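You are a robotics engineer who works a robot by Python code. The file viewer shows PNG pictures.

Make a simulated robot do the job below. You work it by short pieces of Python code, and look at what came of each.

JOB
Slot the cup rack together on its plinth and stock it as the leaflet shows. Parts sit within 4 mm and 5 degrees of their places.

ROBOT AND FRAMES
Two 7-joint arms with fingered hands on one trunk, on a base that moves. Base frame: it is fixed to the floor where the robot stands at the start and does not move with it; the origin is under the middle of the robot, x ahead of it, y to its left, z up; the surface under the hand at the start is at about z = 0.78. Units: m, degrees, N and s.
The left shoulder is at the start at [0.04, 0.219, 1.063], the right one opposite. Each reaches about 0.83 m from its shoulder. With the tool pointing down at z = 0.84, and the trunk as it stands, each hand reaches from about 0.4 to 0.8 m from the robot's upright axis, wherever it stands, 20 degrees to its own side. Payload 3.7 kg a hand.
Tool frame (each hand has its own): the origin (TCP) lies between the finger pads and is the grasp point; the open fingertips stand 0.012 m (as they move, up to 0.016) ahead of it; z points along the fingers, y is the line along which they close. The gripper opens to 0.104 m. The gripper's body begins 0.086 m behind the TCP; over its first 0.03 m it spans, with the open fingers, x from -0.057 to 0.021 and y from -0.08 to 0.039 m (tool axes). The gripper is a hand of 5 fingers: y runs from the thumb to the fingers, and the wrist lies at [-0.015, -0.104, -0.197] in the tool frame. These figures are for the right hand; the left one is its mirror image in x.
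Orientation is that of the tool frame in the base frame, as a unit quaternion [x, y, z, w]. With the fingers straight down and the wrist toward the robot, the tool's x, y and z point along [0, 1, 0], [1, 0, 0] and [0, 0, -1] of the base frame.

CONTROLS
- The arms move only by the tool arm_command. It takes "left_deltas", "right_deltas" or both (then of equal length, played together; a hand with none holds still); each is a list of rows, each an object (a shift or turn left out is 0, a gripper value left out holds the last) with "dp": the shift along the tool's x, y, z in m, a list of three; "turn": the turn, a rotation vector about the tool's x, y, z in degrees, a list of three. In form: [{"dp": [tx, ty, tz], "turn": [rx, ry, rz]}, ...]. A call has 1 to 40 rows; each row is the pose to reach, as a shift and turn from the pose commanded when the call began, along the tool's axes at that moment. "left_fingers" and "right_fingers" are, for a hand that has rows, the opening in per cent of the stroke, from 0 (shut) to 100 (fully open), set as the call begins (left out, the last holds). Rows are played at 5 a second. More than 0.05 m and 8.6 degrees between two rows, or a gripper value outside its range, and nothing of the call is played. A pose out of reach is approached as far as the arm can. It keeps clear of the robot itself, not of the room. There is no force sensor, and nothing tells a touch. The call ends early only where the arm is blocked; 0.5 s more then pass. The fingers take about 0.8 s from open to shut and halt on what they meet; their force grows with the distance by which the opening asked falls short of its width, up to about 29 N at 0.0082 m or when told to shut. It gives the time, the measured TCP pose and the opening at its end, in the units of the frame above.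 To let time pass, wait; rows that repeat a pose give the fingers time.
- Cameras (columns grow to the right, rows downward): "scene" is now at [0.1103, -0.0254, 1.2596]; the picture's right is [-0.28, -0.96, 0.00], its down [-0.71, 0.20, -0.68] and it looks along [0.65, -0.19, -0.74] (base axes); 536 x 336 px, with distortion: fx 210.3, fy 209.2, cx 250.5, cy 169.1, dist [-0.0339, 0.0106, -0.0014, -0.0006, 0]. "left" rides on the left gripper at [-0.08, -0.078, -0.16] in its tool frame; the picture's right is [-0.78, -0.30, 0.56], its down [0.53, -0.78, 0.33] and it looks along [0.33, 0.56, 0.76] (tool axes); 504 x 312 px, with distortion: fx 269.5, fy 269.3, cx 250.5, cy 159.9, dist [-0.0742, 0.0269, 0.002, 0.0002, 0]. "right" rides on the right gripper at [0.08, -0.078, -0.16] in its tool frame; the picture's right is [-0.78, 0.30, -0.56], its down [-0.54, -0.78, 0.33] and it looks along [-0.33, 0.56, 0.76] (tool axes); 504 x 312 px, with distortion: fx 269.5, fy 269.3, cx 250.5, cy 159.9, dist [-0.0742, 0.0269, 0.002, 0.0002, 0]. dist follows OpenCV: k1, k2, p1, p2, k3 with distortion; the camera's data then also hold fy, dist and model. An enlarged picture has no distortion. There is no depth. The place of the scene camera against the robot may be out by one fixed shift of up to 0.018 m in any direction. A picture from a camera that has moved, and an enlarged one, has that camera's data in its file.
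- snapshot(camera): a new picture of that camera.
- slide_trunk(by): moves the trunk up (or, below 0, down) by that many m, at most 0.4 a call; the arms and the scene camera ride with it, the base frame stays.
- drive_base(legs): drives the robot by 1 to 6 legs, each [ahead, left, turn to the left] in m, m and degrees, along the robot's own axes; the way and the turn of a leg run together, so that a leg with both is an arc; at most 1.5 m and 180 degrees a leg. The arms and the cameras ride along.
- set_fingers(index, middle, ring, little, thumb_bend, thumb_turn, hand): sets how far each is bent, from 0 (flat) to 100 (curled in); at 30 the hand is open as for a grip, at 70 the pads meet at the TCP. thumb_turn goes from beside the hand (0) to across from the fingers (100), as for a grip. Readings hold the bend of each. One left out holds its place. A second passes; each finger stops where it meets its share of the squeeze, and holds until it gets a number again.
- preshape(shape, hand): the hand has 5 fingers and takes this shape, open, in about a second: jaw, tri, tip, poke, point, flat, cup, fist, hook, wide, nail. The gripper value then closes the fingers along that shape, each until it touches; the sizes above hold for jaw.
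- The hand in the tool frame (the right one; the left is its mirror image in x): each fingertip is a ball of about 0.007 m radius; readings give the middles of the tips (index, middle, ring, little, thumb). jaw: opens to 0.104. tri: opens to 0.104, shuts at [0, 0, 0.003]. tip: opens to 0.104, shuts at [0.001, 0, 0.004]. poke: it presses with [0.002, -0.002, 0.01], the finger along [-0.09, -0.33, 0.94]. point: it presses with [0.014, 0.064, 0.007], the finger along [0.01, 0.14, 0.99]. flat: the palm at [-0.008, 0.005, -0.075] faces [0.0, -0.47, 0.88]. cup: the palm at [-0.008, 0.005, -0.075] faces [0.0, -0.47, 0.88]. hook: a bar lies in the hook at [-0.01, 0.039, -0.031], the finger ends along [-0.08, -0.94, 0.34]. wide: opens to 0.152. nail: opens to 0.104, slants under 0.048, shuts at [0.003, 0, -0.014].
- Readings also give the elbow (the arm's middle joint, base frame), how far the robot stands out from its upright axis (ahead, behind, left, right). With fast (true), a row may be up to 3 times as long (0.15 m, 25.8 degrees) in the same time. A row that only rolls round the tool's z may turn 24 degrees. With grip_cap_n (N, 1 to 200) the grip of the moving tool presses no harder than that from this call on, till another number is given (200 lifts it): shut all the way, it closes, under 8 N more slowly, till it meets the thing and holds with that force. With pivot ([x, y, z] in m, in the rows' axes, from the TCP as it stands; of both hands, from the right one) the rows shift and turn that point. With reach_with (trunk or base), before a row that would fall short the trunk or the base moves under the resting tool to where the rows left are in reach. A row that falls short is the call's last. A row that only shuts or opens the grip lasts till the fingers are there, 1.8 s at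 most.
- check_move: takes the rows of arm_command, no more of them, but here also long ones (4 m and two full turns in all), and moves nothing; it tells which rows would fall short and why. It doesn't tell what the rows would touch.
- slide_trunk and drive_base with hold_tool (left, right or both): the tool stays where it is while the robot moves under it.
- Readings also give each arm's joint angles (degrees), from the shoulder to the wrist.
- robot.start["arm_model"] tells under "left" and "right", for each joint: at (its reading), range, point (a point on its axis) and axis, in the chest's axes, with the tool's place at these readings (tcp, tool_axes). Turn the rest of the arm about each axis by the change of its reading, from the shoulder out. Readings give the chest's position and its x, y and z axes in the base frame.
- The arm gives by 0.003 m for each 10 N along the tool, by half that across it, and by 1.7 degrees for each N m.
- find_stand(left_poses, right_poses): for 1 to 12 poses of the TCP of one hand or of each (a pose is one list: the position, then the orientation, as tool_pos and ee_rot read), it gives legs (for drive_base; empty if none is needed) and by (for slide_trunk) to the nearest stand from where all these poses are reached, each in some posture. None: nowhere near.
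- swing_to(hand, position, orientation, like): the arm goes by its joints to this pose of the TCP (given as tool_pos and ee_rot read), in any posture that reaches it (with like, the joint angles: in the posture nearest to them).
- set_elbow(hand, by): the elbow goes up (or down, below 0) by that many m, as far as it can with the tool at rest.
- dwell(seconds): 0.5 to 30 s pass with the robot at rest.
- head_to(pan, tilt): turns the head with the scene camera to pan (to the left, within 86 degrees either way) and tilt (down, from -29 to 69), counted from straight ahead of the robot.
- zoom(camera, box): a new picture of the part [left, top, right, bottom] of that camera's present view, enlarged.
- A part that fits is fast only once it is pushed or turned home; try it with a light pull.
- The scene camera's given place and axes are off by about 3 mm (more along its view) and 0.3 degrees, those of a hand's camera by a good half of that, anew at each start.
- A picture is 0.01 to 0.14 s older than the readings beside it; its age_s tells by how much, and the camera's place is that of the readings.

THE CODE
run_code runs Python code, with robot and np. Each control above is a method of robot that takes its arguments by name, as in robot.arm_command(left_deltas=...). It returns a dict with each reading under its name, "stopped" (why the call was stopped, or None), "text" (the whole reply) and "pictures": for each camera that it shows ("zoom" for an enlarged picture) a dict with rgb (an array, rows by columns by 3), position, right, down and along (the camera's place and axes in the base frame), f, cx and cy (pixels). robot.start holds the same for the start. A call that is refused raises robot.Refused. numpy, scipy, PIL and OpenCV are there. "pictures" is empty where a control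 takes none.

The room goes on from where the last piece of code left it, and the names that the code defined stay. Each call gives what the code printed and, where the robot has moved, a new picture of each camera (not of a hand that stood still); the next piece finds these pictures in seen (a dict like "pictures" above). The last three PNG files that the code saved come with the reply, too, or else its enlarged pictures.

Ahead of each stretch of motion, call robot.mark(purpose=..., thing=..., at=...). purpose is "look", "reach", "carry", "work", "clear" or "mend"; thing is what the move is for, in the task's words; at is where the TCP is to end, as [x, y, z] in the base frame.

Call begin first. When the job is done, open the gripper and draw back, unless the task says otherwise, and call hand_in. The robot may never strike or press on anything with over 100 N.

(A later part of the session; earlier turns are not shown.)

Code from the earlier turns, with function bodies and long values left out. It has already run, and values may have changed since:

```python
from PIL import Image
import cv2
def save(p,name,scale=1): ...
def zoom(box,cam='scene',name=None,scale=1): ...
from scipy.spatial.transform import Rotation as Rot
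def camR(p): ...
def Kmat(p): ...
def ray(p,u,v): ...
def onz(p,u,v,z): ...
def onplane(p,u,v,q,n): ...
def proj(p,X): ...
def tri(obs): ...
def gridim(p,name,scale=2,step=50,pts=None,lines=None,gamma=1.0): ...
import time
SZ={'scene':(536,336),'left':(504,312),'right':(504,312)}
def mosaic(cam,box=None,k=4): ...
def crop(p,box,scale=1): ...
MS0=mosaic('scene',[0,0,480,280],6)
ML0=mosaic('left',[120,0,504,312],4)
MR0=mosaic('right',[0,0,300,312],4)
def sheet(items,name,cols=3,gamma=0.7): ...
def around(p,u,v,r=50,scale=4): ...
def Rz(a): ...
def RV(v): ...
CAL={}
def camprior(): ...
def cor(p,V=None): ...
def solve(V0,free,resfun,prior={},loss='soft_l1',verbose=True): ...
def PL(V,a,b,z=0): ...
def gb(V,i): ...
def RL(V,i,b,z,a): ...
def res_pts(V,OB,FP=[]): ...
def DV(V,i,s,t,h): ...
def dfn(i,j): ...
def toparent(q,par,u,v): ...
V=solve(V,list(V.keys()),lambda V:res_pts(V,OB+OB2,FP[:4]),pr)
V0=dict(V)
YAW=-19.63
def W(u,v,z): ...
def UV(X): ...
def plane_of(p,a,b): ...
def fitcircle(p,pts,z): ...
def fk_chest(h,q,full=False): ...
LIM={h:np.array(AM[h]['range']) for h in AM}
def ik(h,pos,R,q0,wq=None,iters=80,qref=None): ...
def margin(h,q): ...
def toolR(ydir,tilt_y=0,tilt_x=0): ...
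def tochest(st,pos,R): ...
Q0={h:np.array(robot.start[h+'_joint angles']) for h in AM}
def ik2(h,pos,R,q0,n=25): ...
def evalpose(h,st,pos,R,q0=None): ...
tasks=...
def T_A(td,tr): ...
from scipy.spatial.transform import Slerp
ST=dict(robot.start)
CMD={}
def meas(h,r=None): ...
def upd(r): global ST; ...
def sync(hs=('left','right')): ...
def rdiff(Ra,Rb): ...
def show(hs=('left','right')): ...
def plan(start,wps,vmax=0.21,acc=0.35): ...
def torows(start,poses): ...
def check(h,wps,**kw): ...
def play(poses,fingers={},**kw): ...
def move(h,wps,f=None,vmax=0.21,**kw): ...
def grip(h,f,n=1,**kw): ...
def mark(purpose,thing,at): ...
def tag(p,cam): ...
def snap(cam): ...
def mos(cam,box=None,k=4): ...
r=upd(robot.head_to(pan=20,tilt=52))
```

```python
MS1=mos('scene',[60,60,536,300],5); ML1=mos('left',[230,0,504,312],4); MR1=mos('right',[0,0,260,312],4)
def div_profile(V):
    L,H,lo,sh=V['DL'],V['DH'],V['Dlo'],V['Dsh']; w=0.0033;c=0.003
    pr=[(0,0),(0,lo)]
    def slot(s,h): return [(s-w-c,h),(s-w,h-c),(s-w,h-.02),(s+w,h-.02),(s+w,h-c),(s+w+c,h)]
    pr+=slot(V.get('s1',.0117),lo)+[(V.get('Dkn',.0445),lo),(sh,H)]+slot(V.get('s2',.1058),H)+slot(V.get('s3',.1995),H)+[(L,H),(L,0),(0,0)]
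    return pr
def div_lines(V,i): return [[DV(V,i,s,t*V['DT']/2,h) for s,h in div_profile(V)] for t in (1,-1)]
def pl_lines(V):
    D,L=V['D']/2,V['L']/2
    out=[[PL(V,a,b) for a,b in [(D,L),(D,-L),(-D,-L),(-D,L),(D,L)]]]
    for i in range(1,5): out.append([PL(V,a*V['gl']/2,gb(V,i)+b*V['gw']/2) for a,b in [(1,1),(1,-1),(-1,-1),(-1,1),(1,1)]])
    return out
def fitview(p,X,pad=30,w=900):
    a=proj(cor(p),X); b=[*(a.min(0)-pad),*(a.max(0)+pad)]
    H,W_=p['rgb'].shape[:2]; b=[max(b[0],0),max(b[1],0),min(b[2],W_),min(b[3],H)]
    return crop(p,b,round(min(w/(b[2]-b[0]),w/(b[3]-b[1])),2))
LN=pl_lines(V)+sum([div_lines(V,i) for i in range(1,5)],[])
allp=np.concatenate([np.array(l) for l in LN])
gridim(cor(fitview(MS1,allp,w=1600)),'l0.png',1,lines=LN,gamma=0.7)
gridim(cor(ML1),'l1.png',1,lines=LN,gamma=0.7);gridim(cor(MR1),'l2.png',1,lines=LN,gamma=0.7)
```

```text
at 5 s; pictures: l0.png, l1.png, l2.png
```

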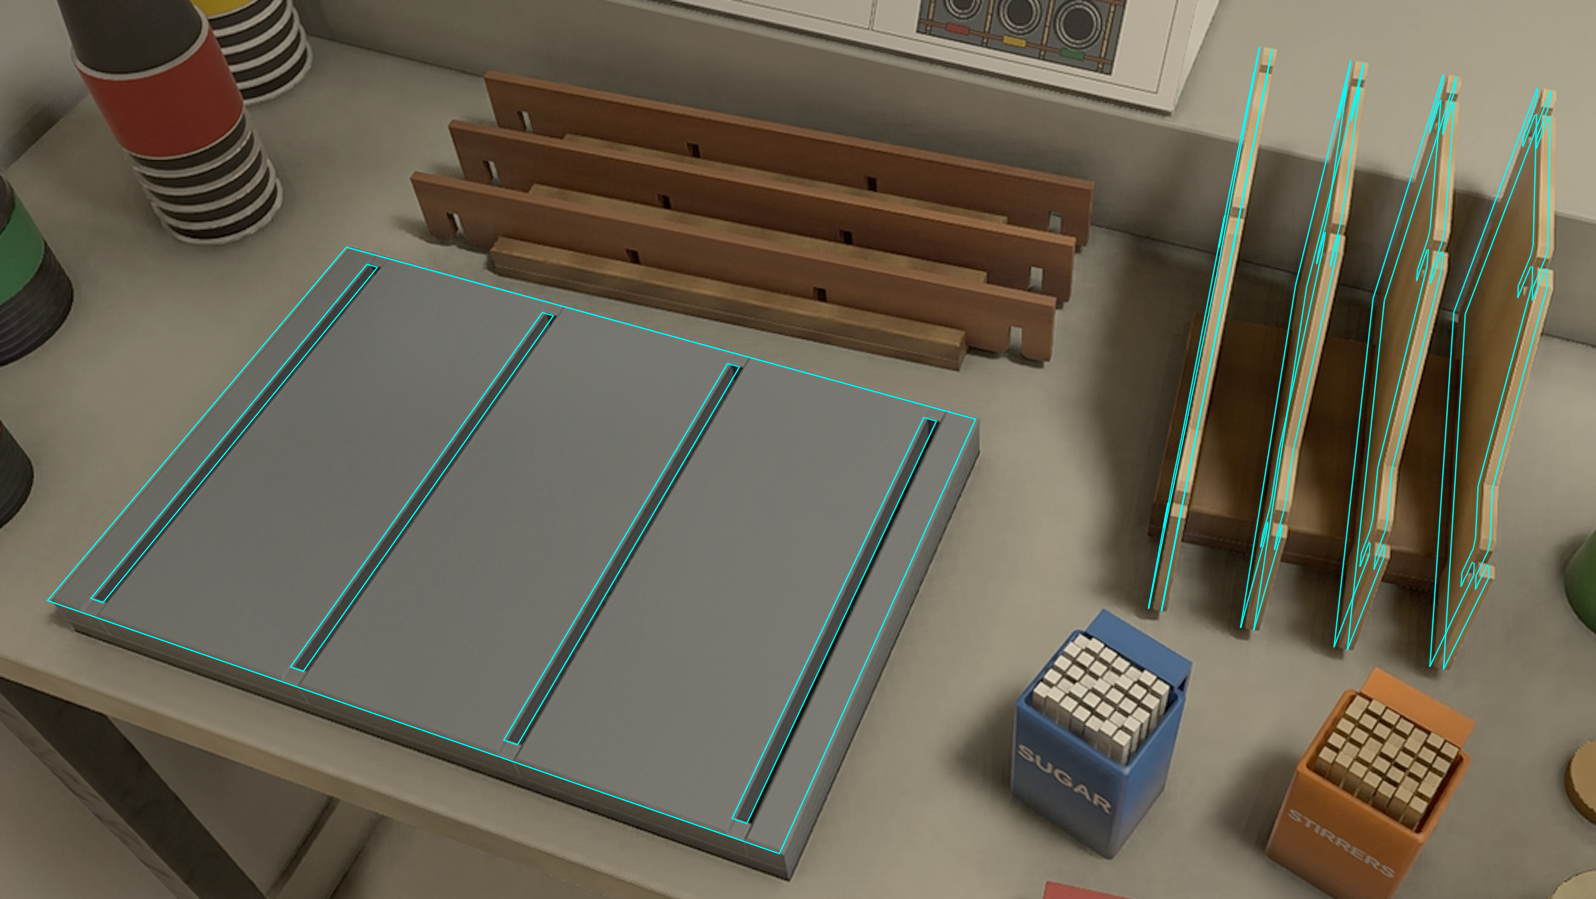

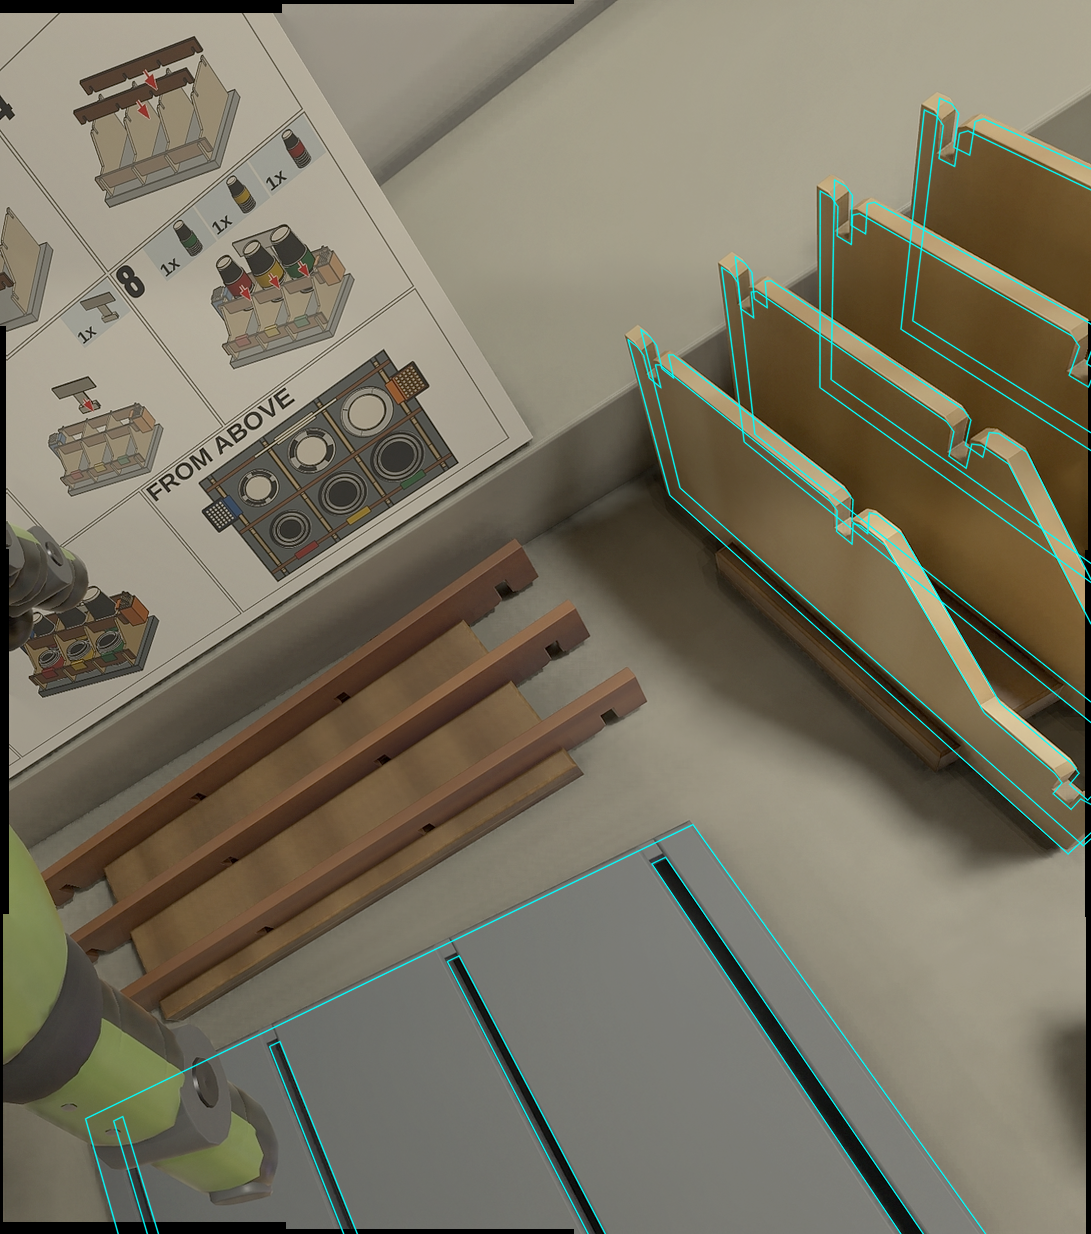

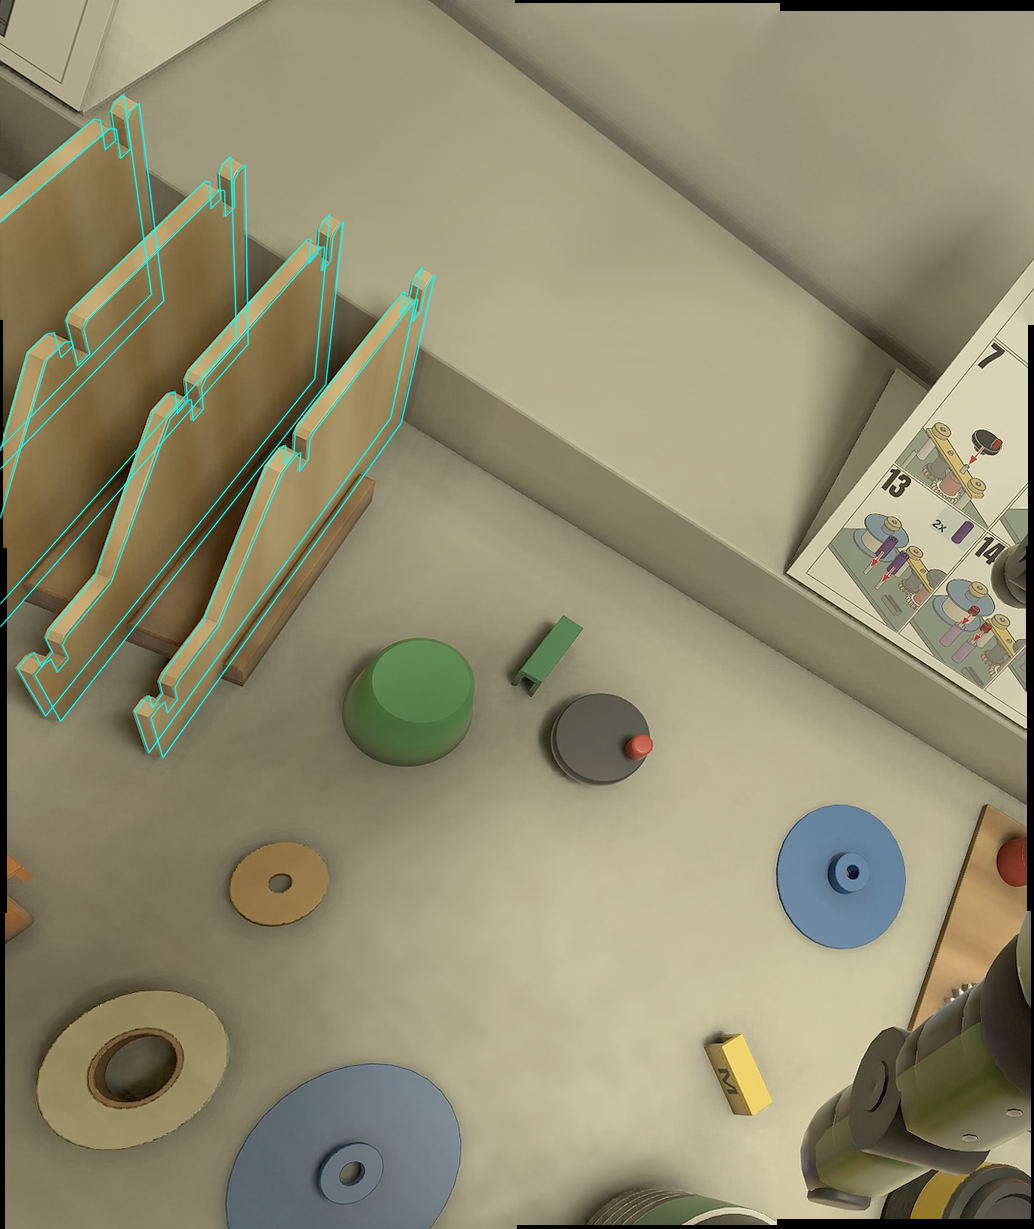

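```python
from scipy.ndimage import map_coordinates, gaussian_filter
def inpoly(P2,poly):
    x,y=P2[...,0],P2[...,1]; ins=np.zeros(x.shape,bool)
    for (x1,y1),(x2,y2) in zip(poly,np.roll(poly,-1,0)):
        if y1!=y2: ins^=((y1>y)!=(y2>y))&(x<(x2-x1)*(y-y1)/(y2-y1)+x1)
    return ins
def prism(poly,T,o,R,cross=True,skip=None):
    "poly in local (x,z), thickness along local y"
    poly=np.array(poly,float)
    F=[np.c_[poly[:,0],np.full(len(poly),s*T/2),poly[:,1]] for s in (1,-1)]
    A=np.concatenate([F[0],F[1]]+([F[0]] if cross else [])); B=np.concatenate([np.roll(F[0],-1,0),np.roll(F[1],-1,0)]+([F[1]] if cross else []))
    return dict(A=A@R.T+o,B=B@R.T+o,solid=[(poly,T,np.array(o),R)])
def occluded(cam,X,solids,eps=0.0012):
    occ=np.zeros(len(X),bool); d=X-cam; Ln=np.linalg.norm(d,axis=1); E=X-d/Ln[:,None]*eps
    for poly,T,o,R in solids:
        a=(cam-o)@R; b=(E-o)@R; dd=b-a; h=T/2-2e-4
        with np.errstate(divide='ignore',invalid='ignore'):
            t1=(-h-a[1])/dd[:,1]; t2=(h-a[1])/dd[:,1]
        lo=np.clip(np.minimum(t1,t2),0,1); hi=np.clip(np.maximum(t1,t2),0,1); ok=hi>lo
        if not ok.any(): continue
        ts=lo[ok,None]+(hi-lo)[ok,None]*np.linspace(0,1,25)[None]
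        Pp=a+dd[ok,None,:]*ts[...,None]
        occ[np.where(ok)[0][inpoly(Pp[...,[0,2]],poly).any(1)]]=True
    return occ
def pose6(V,n): return np.array([V[n+'x'],V[n+'y'],V[n+'z']]),Rz(V[n+'yaw'])@RV([V[n+'roll'],V[n+'pit'],0])
def m_div(V,n):
    o,R=pose6(V,n); L,H,lo,sh=V['DL'],V['DH'],V['Dlo'],V['Dsh']; w=V['Dw'];c=V['Dc'];cb=V['Dcb']
    def slot(s,h): return [(s-w-c,h),(s-w,h-c),(s-w,h-V['Dd']),(s+w,h-V['Dd']),(s+w,h-c),(s+w+c,h)]
    pr=[(0,cb),(0,lo)]+slot(V['s1'],lo)+[(V['Dkn'],lo),(sh,H)]+slot(V['s2'],H)+slot(V['s3'],H)+[(L,H),(L,cb),(L-cb,0),(cb,0)]
    return prism(np.array(pr)-[L/2,0],V['DT'],o,R)
def m_rail(V,n):
    "local x along the rail (yaw 90 => to the left), z=0 at the top edge"
    o,R=pose6(V,n); L,H=V['RL'],V['RH']; w=V['Rw'];c=V['Rc']
    pr=[(L/2,-H),(L/2,0),(-L/2,0),(-L/2,-H)]
    for k in (-1.5,-.5,.5,1.5):
        s=k*V['pitch']; pr+=[(s-w-c,-H),(s-w,-H+c),(s-w,-H+V['Rd']),(s+w,-H+V['Rd']),(s+w,-H+c),(s+w+c,-H)]
    return prism(pr,V['T'],o,R)
def m_plinth(V,n=None):
    o=np.array([V['px'],V['py'],V['pz']]);R=Rz(V['pyaw']);A=[];B=[];g=V['gl']/2;w=V['gw']/2;z=V['gz']
    for i in range(1,5):
        b=gb(V,i)
        A+=[(-g,b+w,z),(-g,b-w,z),(g,b-w,V['gez']),(-g,b-w,V['gez'])];B+=[(g,b+w,z),(g,b-w,z),(g,b+w,V['gez']),(-g,b+w,V['gez'])]
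    D,L=V['D']/2,V['L']/2
    A+=[(D,L,z),(-D,L,-V['H']),(-D,-L,-V['H'])];B+=[(D,-L,z),(-D,-L,-V['H']),(D,-L,-V['H'])]
    return dict(A=np.array(A)@R.T+o,B=np.array(B)@R.T+o,solid=[(np.array([(-D+.001,-.003),(D-.001,-.003),(D-.001,-V['H']),(-D+.001,-V['H'])]),V['L']-.002,o,R)])
def m_holder(V,n):
    if n=='dh':
        o=np.array([(V['d1x0']+V['d4x0'])/2,(V['d1y0']+V['d4y0'])/2,0.78]); return dict(A=np.zeros((0,3)),B=np.zeros((0,3)),solid=[(np.array([(-.068,0),(.068,0),(.068,.028),(-.068,.028)]),.144,o,Rz(-13.9))])
    o=np.array([V['r2x0'],V['r2y0'],0.78]); return dict(A=np.zeros((0,3)),B=np.zeros((0,3)),solid=[(np.array([(-.053,0),(.053,0),(.053,.022),(-.053,.022)]),.25,o,Rz(-15.6))])
MODEL={}
def build(V,n): return MODEL[n](V,n)
MODEL.update(pl=m_plinth,dh=m_holder,rh=m_holder,**{f'd{i}':m_div for i in range(1,5)},**{f'r{i}':m_rail for i in range(1,4)})
def corp(p,V):
    q=cor(p,V); k=p.get('id')
    if k and k+'tx' in V:
        R=camR(q); q=dict(q); q['position']=q['position']+R@np.array([V[k+'tx'],V[k+'ty'],V[k+'tz']]); R=R@RV([V[k+'rx'],V[k+'ry'],V[k+'rz']]); q.update(right=R[:,0],down=R[:,1],along=R[:,2])
    return q
_sm={}
def smooth(p):
    k=id(p['rgb'])
    if k not in _sm: _sm[k]=(p['rgb'],gaussian_filter((p['rgb']/255.).astype(np.float32)**0.6,(0.7,0.7,0)))
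    return _sm[k][1]
def measure_edges(p,V,names,occ=(),w=4,step=10,thr=0.012,mask=None):
    q=corp(p,V); ms={n:build(V,n) for n in list(names)+list(occ)}; solids=sum([m['solid'] for m in ms.values()],[])
    im=smooth(p); H,W_=im.shape[:2]; out=[]
    for n in names:
        A,B=ms[n]['A'],ms[n]['B']; a,b=proj(q,A),proj(q,B); Lp=np.linalg.norm(b-a,axis=1); I=[];Tt=[]
        front=((A-q['position'])@q['along']>0.03)&((B-q['position'])@q['along']>0.03)
        for i,l in enumerate(Lp):
            if l<7 or not front[i]: continue
            k=int(min(max(1,l/step),30)); t=(np.arange(k)+.5)/k; I+=[i]*k; Tt+=list(t)
        if not I: continue
        I=np.array(I);Tt=np.array(Tt); X=A[I]+(B-A)[I]*Tt[:,None]; x=proj(q,X); tg=((b-a)/np.maximum(Lp,1e-9)[:,None])[I]; nr=np.c_[-tg[:,1],tg[:,0]]
        ok=~occluded(q['position'],X,solids)&(x[:,0]>w+8)&(x[:,0]<W_-w-8)&(x[:,1]>w+8)&(x[:,1]<H-w-8)
        for s in (-1,1):
            dX=(B-A)[I]/np.maximum(Lp[I],1e-9)[:,None]*2.5*s; ok&=~occluded(q['position'],X+dX,solids)
        for poly in (p.get('mask',[]) if mask is None else mask): ok&=~inpoly(x,np.array(poly,float))
        I,Tt,x,tg,nr=I[ok],Tt[ok],x[ok],tg[ok],nr[ok]
        if not len(I): continue
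        s=np.arange(-w-1,w+1.01,0.25); G=x[:,None,None,:]+s[None,:,None,None]*nr[:,None,None,:]+np.arange(-2,3)[None,None,:,None]*tg[:,None,None,:]
        prof=np.stack([map_coordinates(im[...,c],[G[...,1],G[...,0]],order=1).mean(2) for c in range(3)],-1)
        g=np.linalg.norm(prof[:,4:]-prof[:,:-4],axis=2)/np.sqrt(3); sc=s[2:-2]
        pk=np.zeros_like(g,bool); pk[:,1:-1]=(g[:,1:-1]>=g[:,:-2])&(g[:,1:-1]>g[:,2:])
        j=np.argmax(np.where(pk,g*np.exp(-0.5*(sc/(0.7*w))**2),0),1); r=np.arange(len(j)); good=pk[r,j]&(g[r,j]>thr)
        jj=np.clip(j,1,g.shape[1]-2); den=g[r,jj-1]-2*g[r,jj]+g[r,jj+1]; off=sc[j]+0.25*np.clip(0.5*(g[r,jj-1]-g[r,jj+1])/np.where(den<0,den,-1),-1,1)
        out.append(dict(p=p,n=n,I=I[good],T=Tt[good],x=(x+nr*off[:,None])[good],nr=nr[good],g=g[r,j][good]))
    return out
def res_edges(V,E,sig=1.0):
    ms={};qs={};r=[]
    for e in E:
        if e['n'] not in ms: ms[e['n']]=build(V,e['n'])
        if id(e['p']) not in qs: qs[id(e['p'])]=corp(e['p'],V)
        m=ms[e['n']]; A,B=m['A'][e['I']],m['B'][e['I']]
        r.append(((proj(qs[id(e['p'])],A+(B-A)*e['T'][:,None])-e['x'])*e['nr']).sum(1))
    return np.concatenate(r)/sig
def solve2(V0,free,resfun,prior={},c=0.7,wt=0.5,verbose=True,its=8):
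    V=dict(V0); x=np.array([V0[k] for k in free],float)
    hs=np.array([1e-3 if (k.endswith(('yaw','roll','pit','rx','ry','rz')) and k!='rz') else 1e-5 for k in free])
    pm=np.array([prior.get(k,(V0[k],0))[0] for k in free]); ps=np.array([prior[k][1] if k in prior else h*5000 for k,h in zip(free,hs)])
    def f(x):
        for k,a in zip(free,x): V[k]=a
        return resfun(V)
    for it in range(its):
        r=f(x)
        if it%4==0: J=np.stack([(f(x+np.eye(len(x))[i]*hs[i])-r)/hs[i] for i in range(len(x))],1)
        w=wt**2/(1+(r/c)**2); Hh=(J*w[:,None]).T@J+np.diag(1/ps**2); x=x-np.linalg.solve(Hh,J.T@(w*r)+(x-pm)/ps**2)
    r=f(x); sd=np.sqrt(np.diag(np.linalg.inv(Hh)))
    if verbose: print('n',len(r),'med',np.median(np.abs(r)).round(2),' '.join(f'{k}={V[k]:.4f}({d:.4f})' for k,d in zip(free,sd) if not k.startswith('_')))
    return dict(V)
def efit(V,views,free,prior={},ws=(5,3,2),extra=None,verbose=True):
    for i,w in enumerate(ws):
        E=sum([measure_edges(p,V,names,occ,w=w) for p,names,occ in views],[])
        V=solve2(V,free,(lambda V:res_edges(V,E)) if extra is None else (lambda V:np.concatenate([res_edges(V,E),extra(V)])),prior,c=max(0.6,w/3),verbose=verbose and i==len(ws)-1)
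    return V,E
def overlay(p,V,names,name=None,occ=(),E=None,pad=30,w=1200,gamma=0.7,X=None):
    q=corp(p,V); ms={n:build(V,n) for n in list(names)+list(occ)}; solids=sum([m['solid'] for m in ms.values()],[])
    Xs=np.concatenate([np.linspace(a,b,max(2,int(np.linalg.norm(b-a)/0.002))) for n in names for a,b in zip(ms[n]['A'],ms[n]['B'])])
    Xs=Xs[~occluded(q['position'],Xs,solids)]; Xs=Xs[(Xs-q['position'])@q['along']>0.03]
    v=fitview(q,Xs if X is None else X,pad,w); im=(255*(v['rgb']/255.)**gamma).astype(np.uint8)
    for a in proj(v,Xs):
        if 0<=a[0]<im.shape[1] and 0<=a[1]<im.shape[0]: cv2.circle(im,(int(a[0]*16),int(a[1]*16)),13,(0,255,255),-1,cv2.LINE_AA,4)
    if name: Image.fromarray(im).save(name)
    return dict(rgb=im)
def nuis(p,k,V,pr,st=0.0004,sr=0.04):
    p['id']='_'+k
    for a in ['tx','ty','tz']: V['_'+k+a]=0.;pr['_'+k+a]=(0,st)
    for a in ['rx','ry','rz']: V['_'+k+a]=0.;pr['_'+k+a]=(0,sr)
    return ['_'+k+a for a in ['tx','ty','tz','rx','ry','rz']]
V=dict(V0); V.update(Dw=.0033,Dc=.003,Dcb=.002,Dd=.02,s1=.0117,s2=.1058,s3=.1995,Dkn=.0445,Rw=.0033,Rc=.003,Rd=.02,gz=-0.0005,gez=0.,DH=.1414,Dlo=.0708)
for i in range(1,5): V.update({f'd{i}z':V['dz']-.002,f'd{i}pit':0.,f'd{i}x0':V[f'd{i}x'],f'd{i}y0':V[f'd{i}y']})
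for i in range(1,4):
    c=np.array([V0['r1x'],V0['r1y'],0])+Rz(V0['ryaw'])@[0.04*(i-1),0,0]
    V.update({f'r{i}x':c[0],f'r{i}y':c[1],f'r{i}z':V0['rz'],f'r{i}yaw':V0['ryaw']+90,f'r{i}roll':0.,f'r{i}pit':0.,f'r{i}x0':c[0],f'r{i}y0':c[1]})
ALL=['pl','d1','d2','d3','d4','r1','r2','r3']
ML0['mask']=[[(0,430),(330,450),(550,560),(520,950),(730,1130),(730,1250),(0,1250)]]; ML1['mask']=[[(0,500),(100,560),(110,930),(290,1130),(280,1234),(0,1234)]]
PICS=dict(S0=MS0,L0=ML0,R0=MR0,S1=MS1,L1=ML1,R1=MR1)
pr=camprior(); fr=list(CAL.keys())
for k,p in PICS.items(): fr+=nuis(p,k,V,pr)
fr+=['px','py','pz','pyaw','pitch','gl','gw','gz','D','L','H','DL','DH','Dlo','Dsh','DT','Dw','Dd','s1','s2','s3','Dkn','RL','RH','T','Rw','Rd']
for n in ALL[1:]:
    fr+=[n+a for a in ['x','y','z','yaw','roll']]; pr[n+'roll']=(0,0.5)
pr['DH']=(.1414,.002);pr['gz']=(-.0005,.0005)
t0=time.time()
V1,E=efit(V,[(p,ALL,['dh','rh']) for p in PICS.values()],fr,pr,ws=(6,4,2.5)); print(time.time()-t0)
for k in PICS: print(k,np.array([V1['_'+k+a] for a in ['tx','ty','tz','rx','ry','rz']]))
overlay(ML1,V1,ALL,'l0.png',['dh','rh'],w=1400);overlay(MS1,V1,ALL,'l1.png',['dh','rh'],w=1600);
```

```text
n 4558 med 0.17 scenetx=0.0004(0.0011) scenety=-0.0012(0.0016) scenetz=0.0051(0.0022) scenerx=-0.0539(0.0637) scenery=-0.2040(0.0695) scenerz=0.1185(0.0674) lefttx=-0.0002(0.0010) leftty=0.0000(0.0009) lefttz=-0.0016(0.0014) leftrx=-0.1550(0.0710) leftry=-0.0164(0.0710) leftrz=-0.1255(0.0711) righttx=0.0004(0.0010) rightty=0.0008(0.0009) righttz=0.0009(0.0014) rightrx=-0.0372(0.0723) rightry=0.1464(0.0671) rightrz=0.0977(0.0672) shx=0.0035(0.0012) shy=-0.0007(0.0012) shz=-0.0096(0.0028) px=0.5255(0.0013) py=0.1772(0.0011) pz=0.8042(0.0020) pyaw=-19.5792(0.0812) pitch=0.1000(0.0003) gl=0.2128(0.0007) gw=0.0066(0.0001) gz=-0.0005(0.0004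) D=0.2287(0.0007) L=0.3411(0.0009) H=0.0239(0.0006) DL=0.2114(0.0006) DH=0.1413(0.0006) Dlo=0.0714(0.0005) Dsh=0.0899(0.0003) DT=0.0058(0.0000) Dw=0.0033(0.0001) Dd=0.0198(0.0003) s1=0.0119(0.0002) s2=0.1058(0.0003) s3=0.1997(0.0006) Dkn=0.0459(0.0003) RL=0.3354(0.0009) RH=0.0392(0.0004) T=0.0058(0.0001) Rw=0.0033(0.0001) Rd=0.0197(0.0004) d1x=0.5831(0.0013) d1y=-0.1234(0.0010) d1z=0.7878(0.0020) d1yaw=-13.8589(0.0826) d1roll=0.0306(0.0725) d2x=0.5735(0.0013) d2y=-0.1622(0.0010) d2z=0.7878(0.0020) d2yaw=-13.8511(0.0830) d2roll=0.0604(0.0759) d3x=0.5639(0.0013) d3y=-0.2010(0.0010) d3z=0.7878(0.0020) d3yaw=-13.8354(0.0843) d3roll=0.0264(0.0814) d4x=0.5544(0.0013) d4y=-0.2398(0.0011) d4z=0.7879(0.0020) d4yaw=-13.8366(0.0838) d4roll=0.0306(0.0763) r1x=0.6738(0.0015) r1y=0.1051(0.0011) r1z=0.8267(0.0019) r1yaw=74.5848(0.0902) r1roll=0.1172(0.3155) r2x=0.7144(0.0016) r2y=0.0940(0.0011) r2z=0.8267(0.0019) r2yaw=74.5745(0.0935) r2roll=0.1473(0.3375) r3x=0.7495(0.0017) r3y=0.0829(0.0011) r3z=0.8260(0.0019) r3yaw=74.5737(0.1100) r3roll=-0.6008(0.4079)
15.96959662437439
S0 [0.0001 0.     0.     0.     0.0049 0.0008]
L0 [-0.0002 -0.0004 -0.0001  0.0162 -0.0166 -0.0184]
R0 [-0.0002  0.0002  0.0002 -0.0104 -0.0036 -0.0012]
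S1 [-0.0001 -0.0001  0.     -0.0022 -0.0131  0.004 ]
L1 [ 0.0002  0.0004  0.0001 -0.0335  0.0148  0.0044]
R1 [ 0.0003 -0.0001 -0.0002  0.0063  0.0198  0.012 ]
at 5 s; pictures: l0.png, l1.png
```

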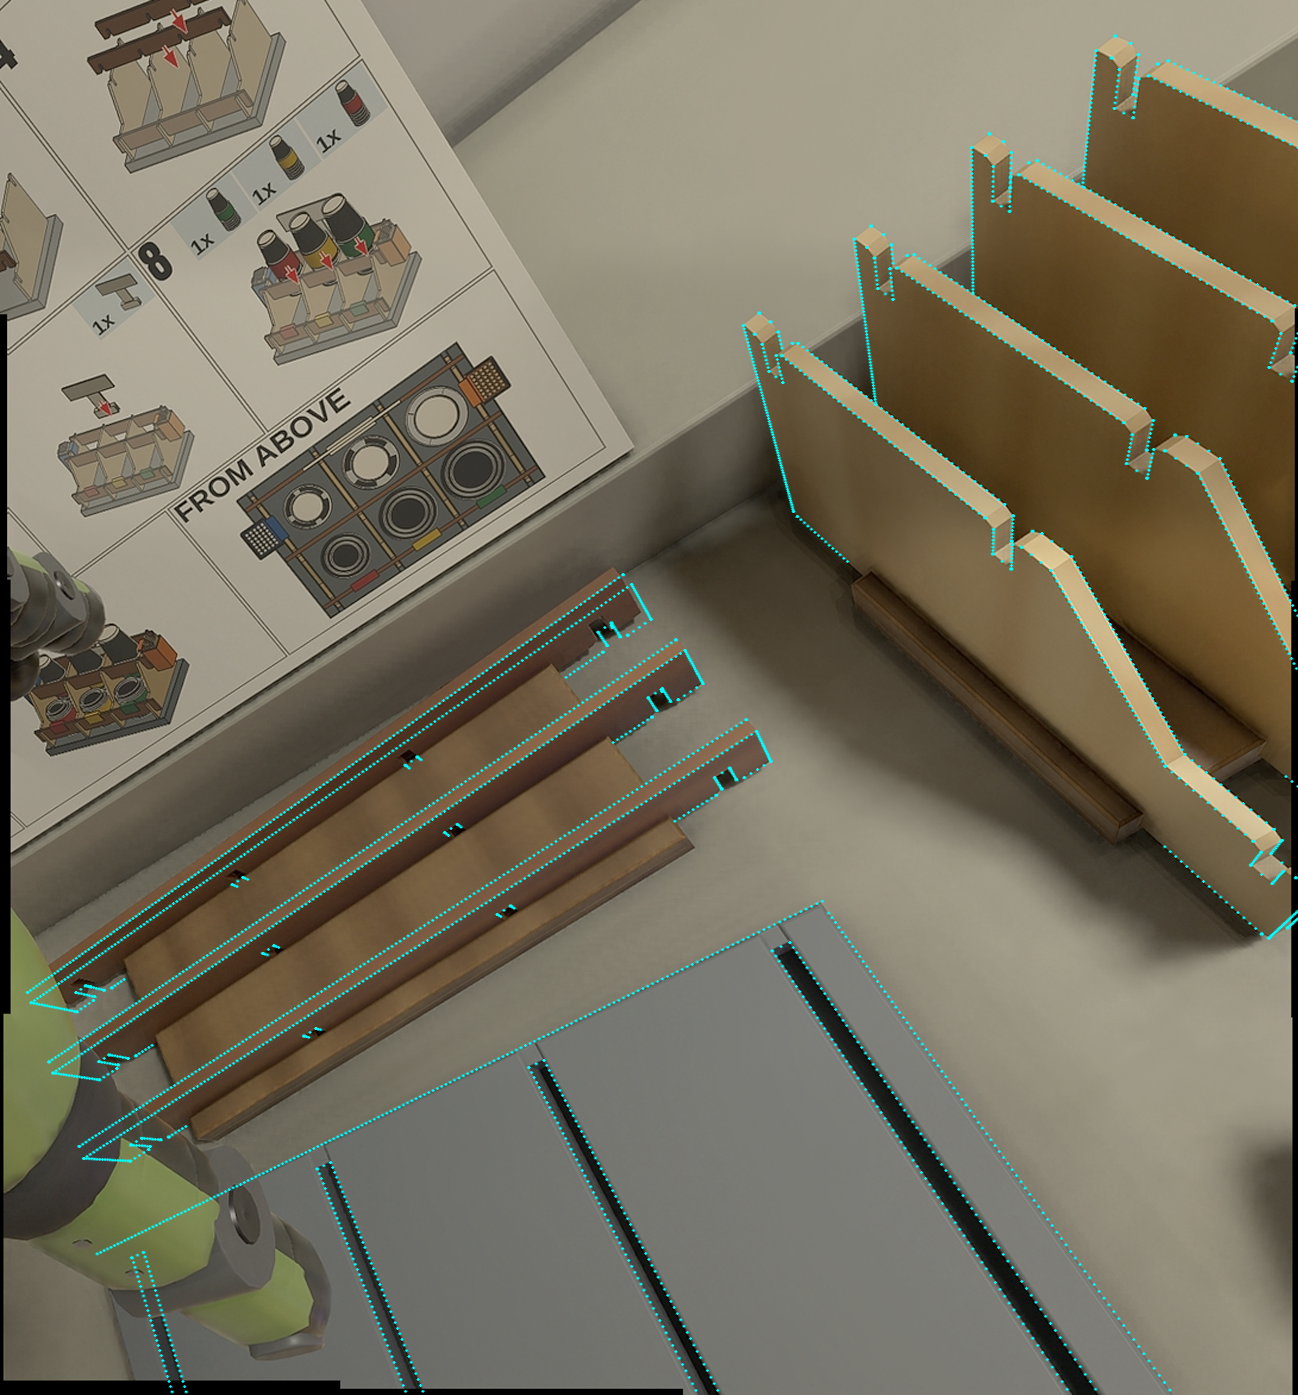

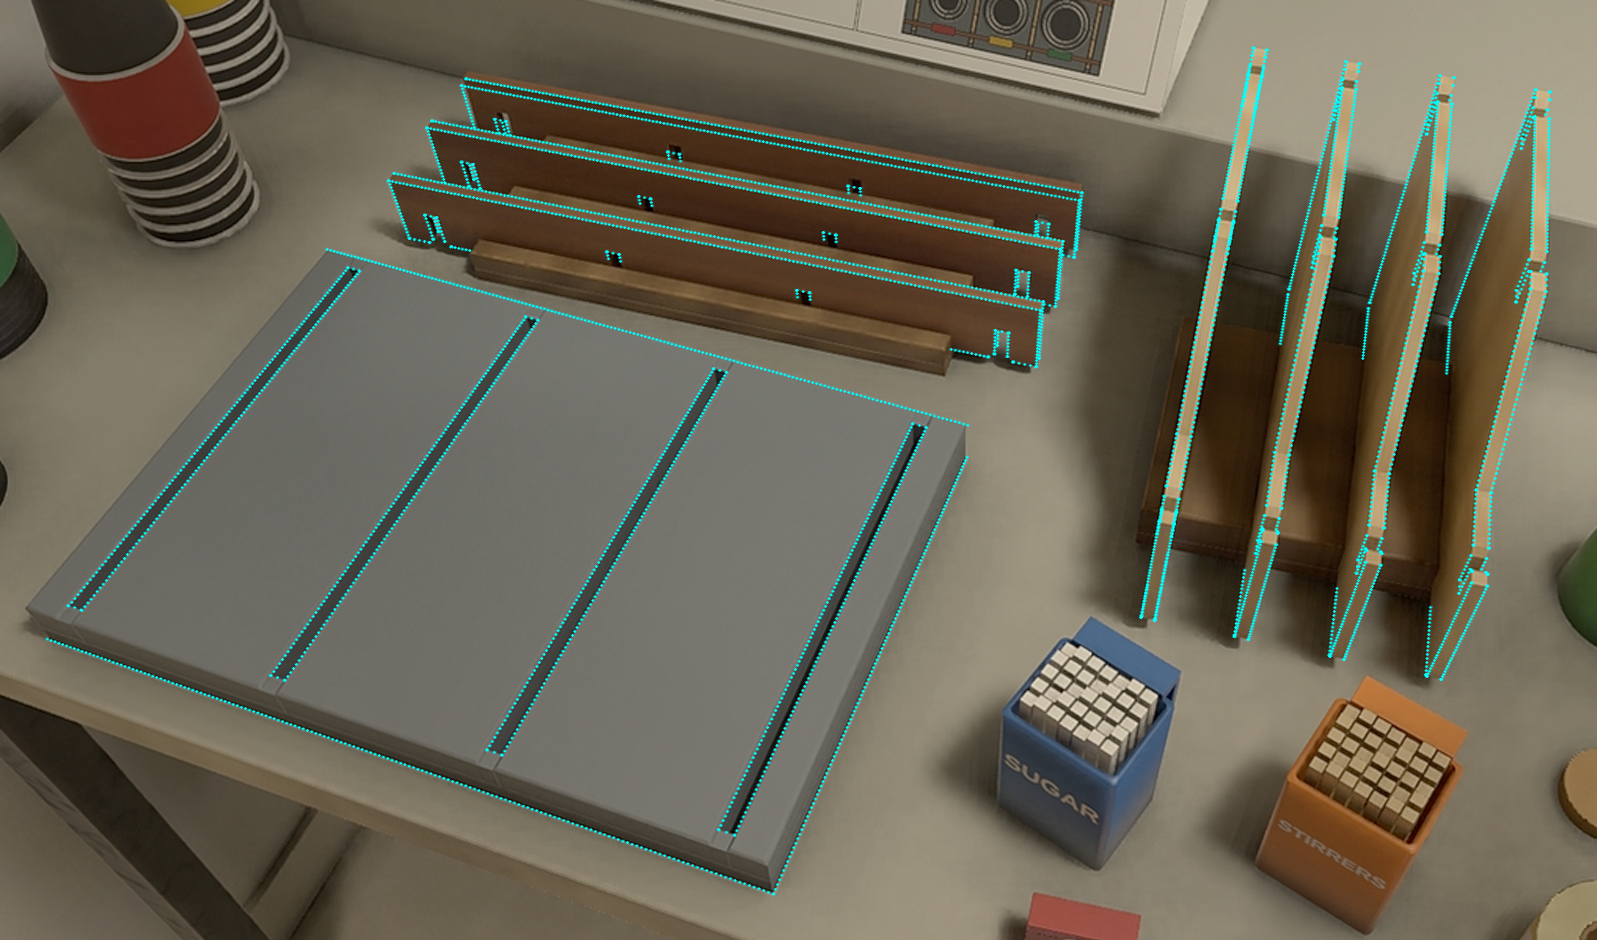

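```python
V1.update(r3x=2*V1['r2x']-V1['r1x'],r3y=2*V1['r2y']-V1['r1y'],r3z=V1['r1z'],r3roll=0.)
V,E=efit(V1,[(p,ALL,['dh','rh']) for p in PICS.values()],fr,pr,ws=(3,2),verbose=False)
for k in CAL: CAL[k]=V[k]
VB=dict(V); print({k:round(V[k],4) for k in V if k[:2] in('r1','r2','r3','d1','px','py','pz')})
TD=10
def div_grasp(n,s=0.128,depth=0.018):
    o,R=pose6(V,n); return o+R@np.array([s-V['DL']/2,0,V['DH']-depth]),toolR(V[n+'yaw']-YAW-90,TD)
gp,gR=div_grasp('d1'); print(UV(gp))
up=np.array([0,0,1.])
wps=[(gp+up*0.09,gR,0.05),(gp+up*0.036,gR)]
check('left',wps)
```

```text
{'px': np.float64(0.5255), 'py': np.float64(0.1772), 'pz': np.float64(0.8043), 'pyaw': np.float64(-19.5777), 'r1x': np.float64(0.6738), 'r1y': np.float64(0.1051), 'd1x': np.float64(0.583), 'd1y': np.float64(-0.1234), 'd1yaw': np.float64(-13.8601), 'd1roll': np.float64(0.0319), 'd1z': np.float64(0.7878), 'd1pit': 0.0, 'd1x0': np.float64(0.5824), 'd1y0': np.float64(-0.1227), 'r1z': np.float64(0.8269), 'r1yaw': np.float64(74.582), 'r1roll': np.float64(-0.0362), 'r1pit': 0.0, 'r1x0': np.float64(0.6731), 'r1y0': np.float64(0.1055), 'r2x': np.float64(0.7143), 'r2y': np.float64(0.094), 'r2z': np.float64(0.8268), 'r2yaw': np.float64(74.5728), 'r2roll': np.float64(-0.0539), 'r2pit': 0.0, 'r2x0': np.float64(0.7116), 'r2y0': np.float64(0.0948), 'r3x': np.float64(0.7548), 'r3y': np.float64(0.0828), 'r3z': np.float64(0.8269), 'r3yaw': np.float64(74.5693), 'r3roll': np.float64(-0.0444), 'r3pit': 0.0, 'r3x0': np.float64(0.7501), 'r3y0': np.float64(0.0841)}
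[0.6128 0.0818 0.9111]
16 every row is in reach
left fingertips at the last pose, as now bent (base frame): [[0.584, -0.183, 0.945], [0.6, -0.188, 0.946], [0.615, -0.193, 0.953], [0.627, -0.193, 0.975], [0.617, -0.071, 0.947]]
at 5 s; pictures: scene
```

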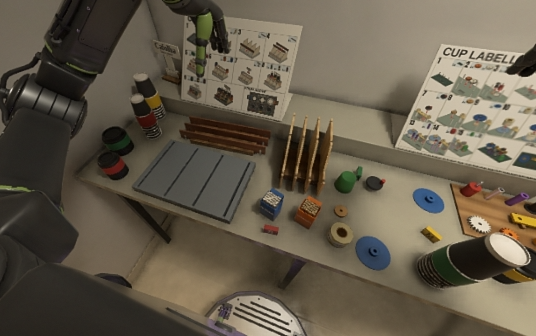

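```python
mark('reach','divider',gp+up*0.036)
r=move('left',wps,f=16); show(['left']); print(ST['left_fingertips'])
def boxaround(cam,X,pad=8):
    p=cor(snap(cam)); a=proj(p,X); W_,H=SZ[cam]
    return [max(a[:,0].min()-pad,0),max(a[:,1].min()-pad,0),min(a[:,0].max()+pad,W_),min(a[:,1].max()+pad,H)]
def tips(h): p,R=meas(h); return np.array(ST[h+'_fingertips'])@R.T+p
a=mos('scene',[265,70,350,150],6); b=mos('right',[0,0,130,150],4); c=mos('left',[150,60,504,312],3)
gridim(cor(a),'l0.png',2,pts=tips('left'),gamma=0.6);gridim(cor(b),'l1.png',2,pts=tips('left'),gamma=0.6);overlay(c,V,['d1','d2'],'l2.png',['dh']);
```

```text
left uv [0.6114 0.0812 0.9492] err mm [-1.5 -0.6  2.1] deg [0.01 0.18 0.14] w 0.0158 q [66.9, 20.2, -49.0, 63.6, 79.2, -76.9, -56.4] elb [0.33 0.31 1.08] bend [63.0, 64.0, 63.0, 64.0, 63.0, 100.0]
t 9.3 base [-0.0015  0.0002] -0.17 chest [0.0032 0.0007 1.1831] out [0.666, 0.329, 0.393, 0.522]
[[-0.006, 0.0146, 0.004], [0.0115, 0.0153, 0.0038], [0.027, 0.0159, 0.0005], [0.0428, 0.0176, -0.0115], [-0.0005, -0.0163, 0.0027]]
at 9 s; pictures: scene, left, l0.png, l1.png, l2.png
```

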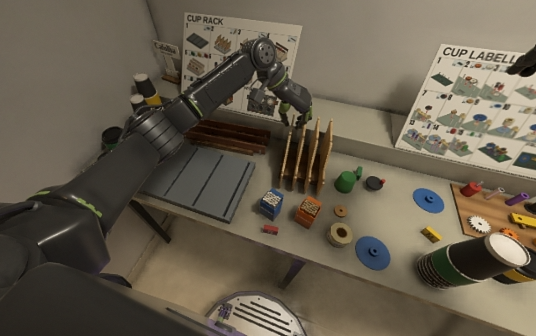

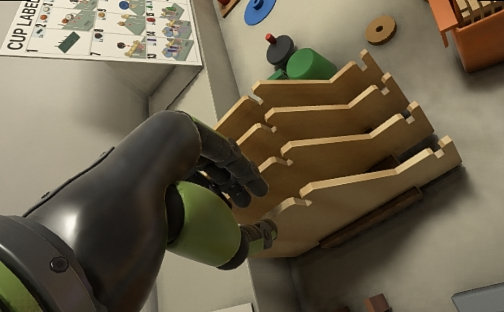

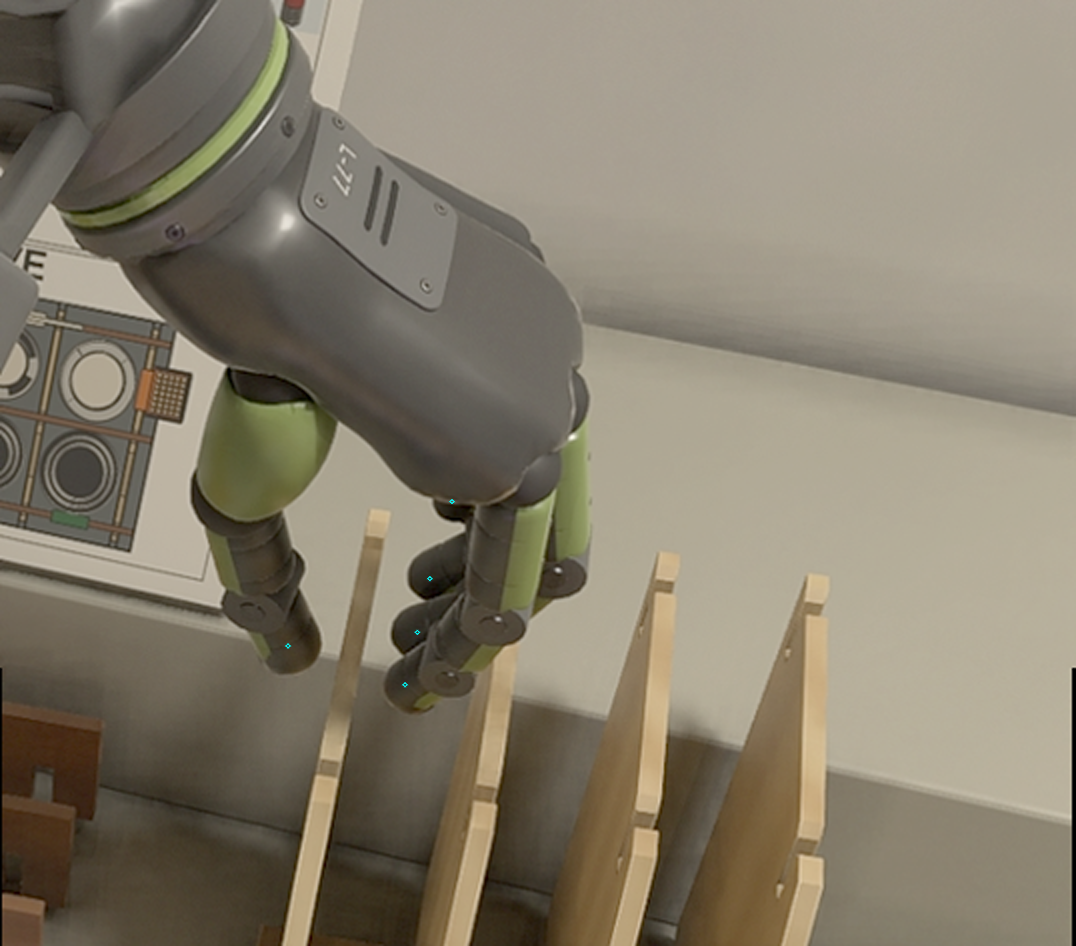

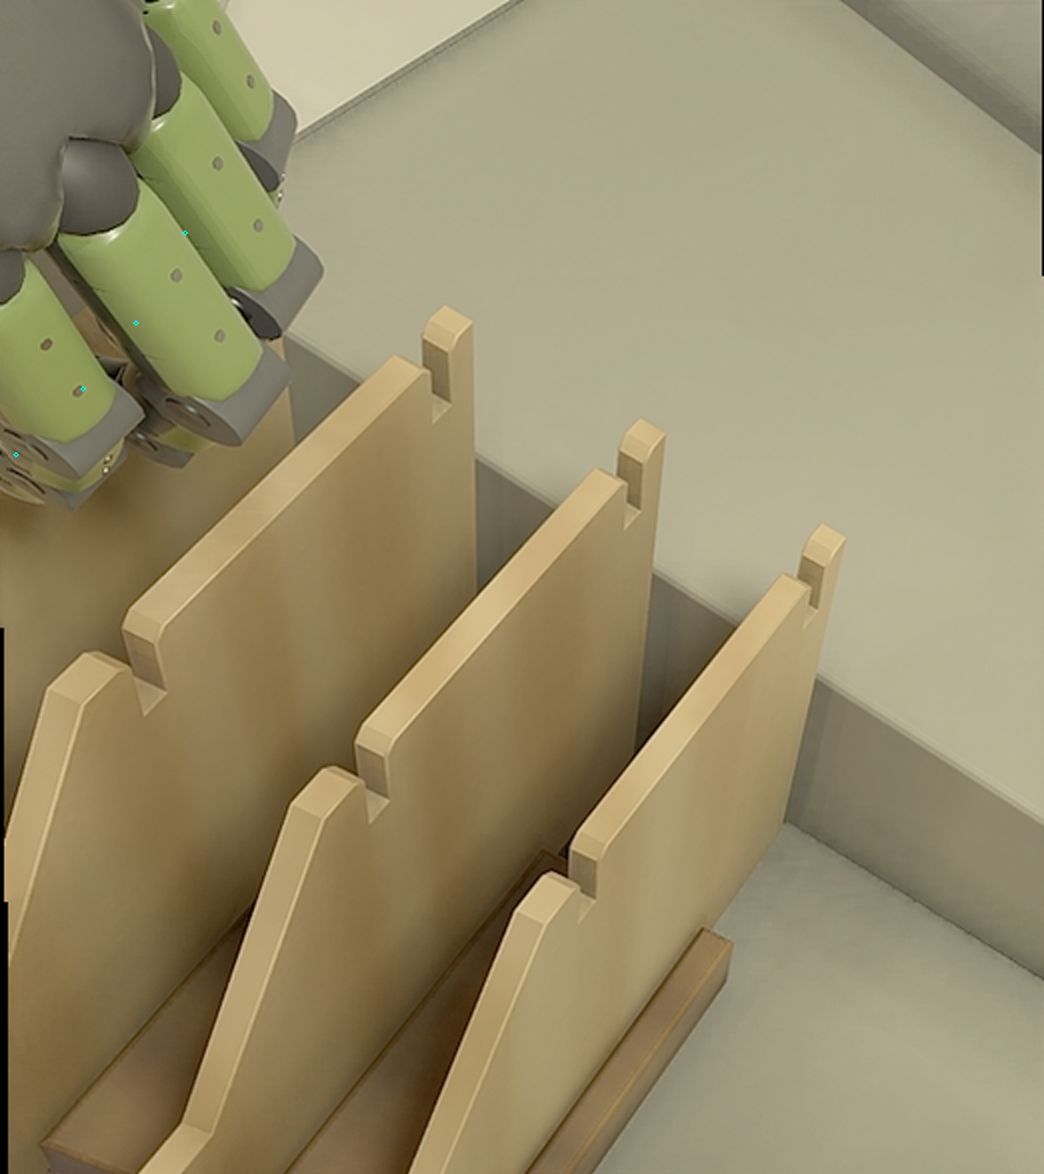

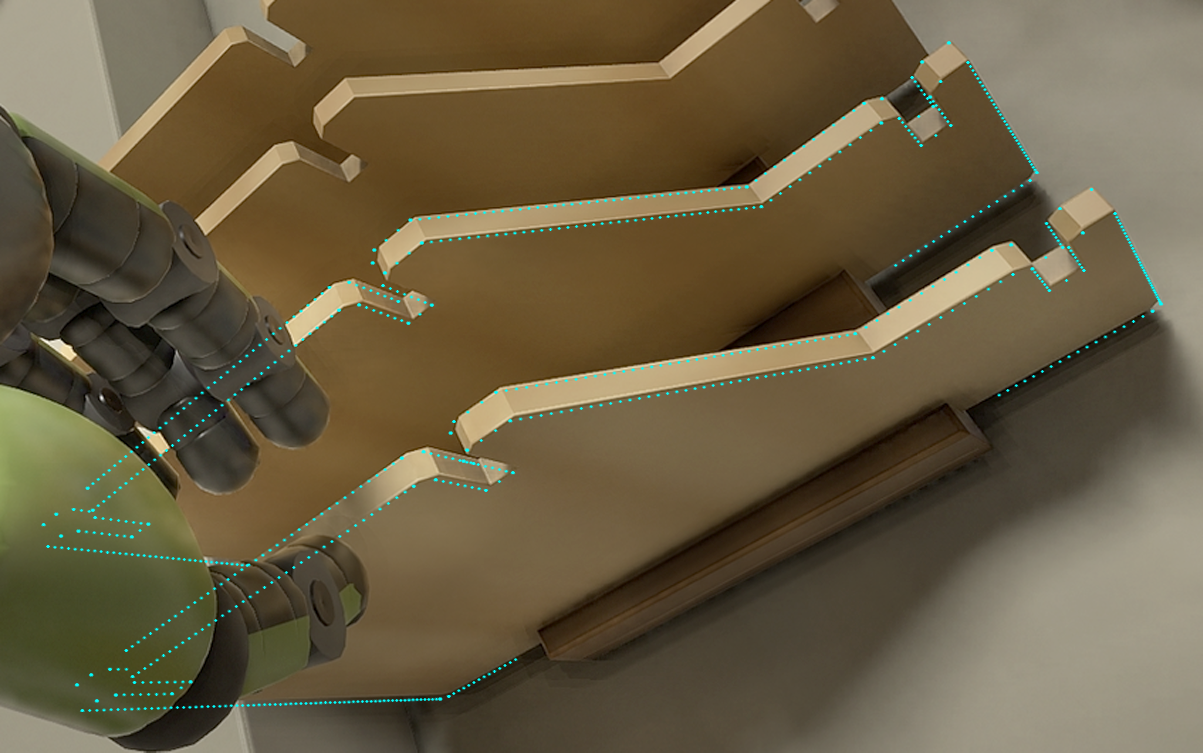

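```python
def handmask(p,poly=None):
    poly=poly or [(-50,200),(100,135),(180,103),(235,135),(278,180),(276,205),(284,228),(280,250),(235,276),(165,285),(150,330),(-50,330)]
    P2=np.array(poly,float)
    if p['cam']=='right': P2[:,0]=501-P2[:,0]
    n=cv2.undistortPoints(P2[:,None,:],np.array([[269.5,0,250.5],[0,269.3,159.9],[0,0,1]]),np.array([-0.0742,0.0269,0.002,0.0002,0]))[:,0]
    p['mask']=[n*p['f']+[p['cx'],p['cy']]]; return p
handmask(c); PICS['L2']=c; fr+=nuis(c,'L2',V,pr)
def recal():
    global V
    V,E=efit(V,[(p,ALL,['dh','rh']) for p in PICS.values()],fr,pr,ws=(5,3,2),verbose=False)
    for k in CAL: CAL[k]=V[k]
    print({k:round(float(V[k]),4) for k in list(CAL)+['px','py','pz','pyaw','d1x','d1y','d1z','d1yaw','pitch','DL','DH','gl']})
    for k in PICS: print(k,np.array([V['_'+k+a] for a in ['tx','ty','tz','rx','ry','rz']]))
recal()
gp,gR=div_grasp('d1',depth=0.014); print(UV(gp))
```

```text
{'scenetx': 0.0006, 'scenety': -0.0009, 'scenetz': 0.0042, 'scenerx': -0.035, 'scenery': -0.2348, 'scenerz': 0.1266, 'lefttx': -0.0002, 'leftty': 0.0004, 'lefttz': -0.0021, 'leftrx': -0.181, 'leftry': -0.0307, 'leftrz': -0.1211, 'righttx': 0.0007, 'rightty': 0.0015, 'righttz': 0.001, 'rightrx': -0.0495, 'rightry': 0.1392, 'rightrz': 0.1006, 'shx': 0.0028, 'shy': -0.0011, 'shz': -0.0102, 'px': 0.525, 'py': 0.1776, 'pz': 0.8032, 'pyaw': -19.566, 'd1x': 0.5828, 'd1y': -0.1238, 'd1z': 0.7866, 'd1yaw': -13.8517, 'pitch': 0.1002, 'DL': 0.2119, 'DH': 0.1415, 'gl': 0.2134}
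S0 [ 0.0001  0.0001  0.0001 -0.0027  0.0036  0.002 ]
L0 [-0.0002 -0.0002  0.0001  0.0068 -0.024  -0.0127]
R0 [-0.0004  0.0002  0.0002 -0.009  -0.0149 -0.0012]
S1 [-0.0001 -0.0001 -0.      0.0013 -0.013   0.0031]
L1 [ 0.0005  0.0002  0.0003 -0.0297  0.027  -0.0025]
R1 [ 0.0005 -0.     -0.0002  0.0035  0.0304  0.0124]
L2 [-0.0003  0.     -0.0005  0.0028 -0.0064  0.0018]
[0.6125 0.0814 0.9141]
at 9 s; pictures: none, as the robot has not moved
```

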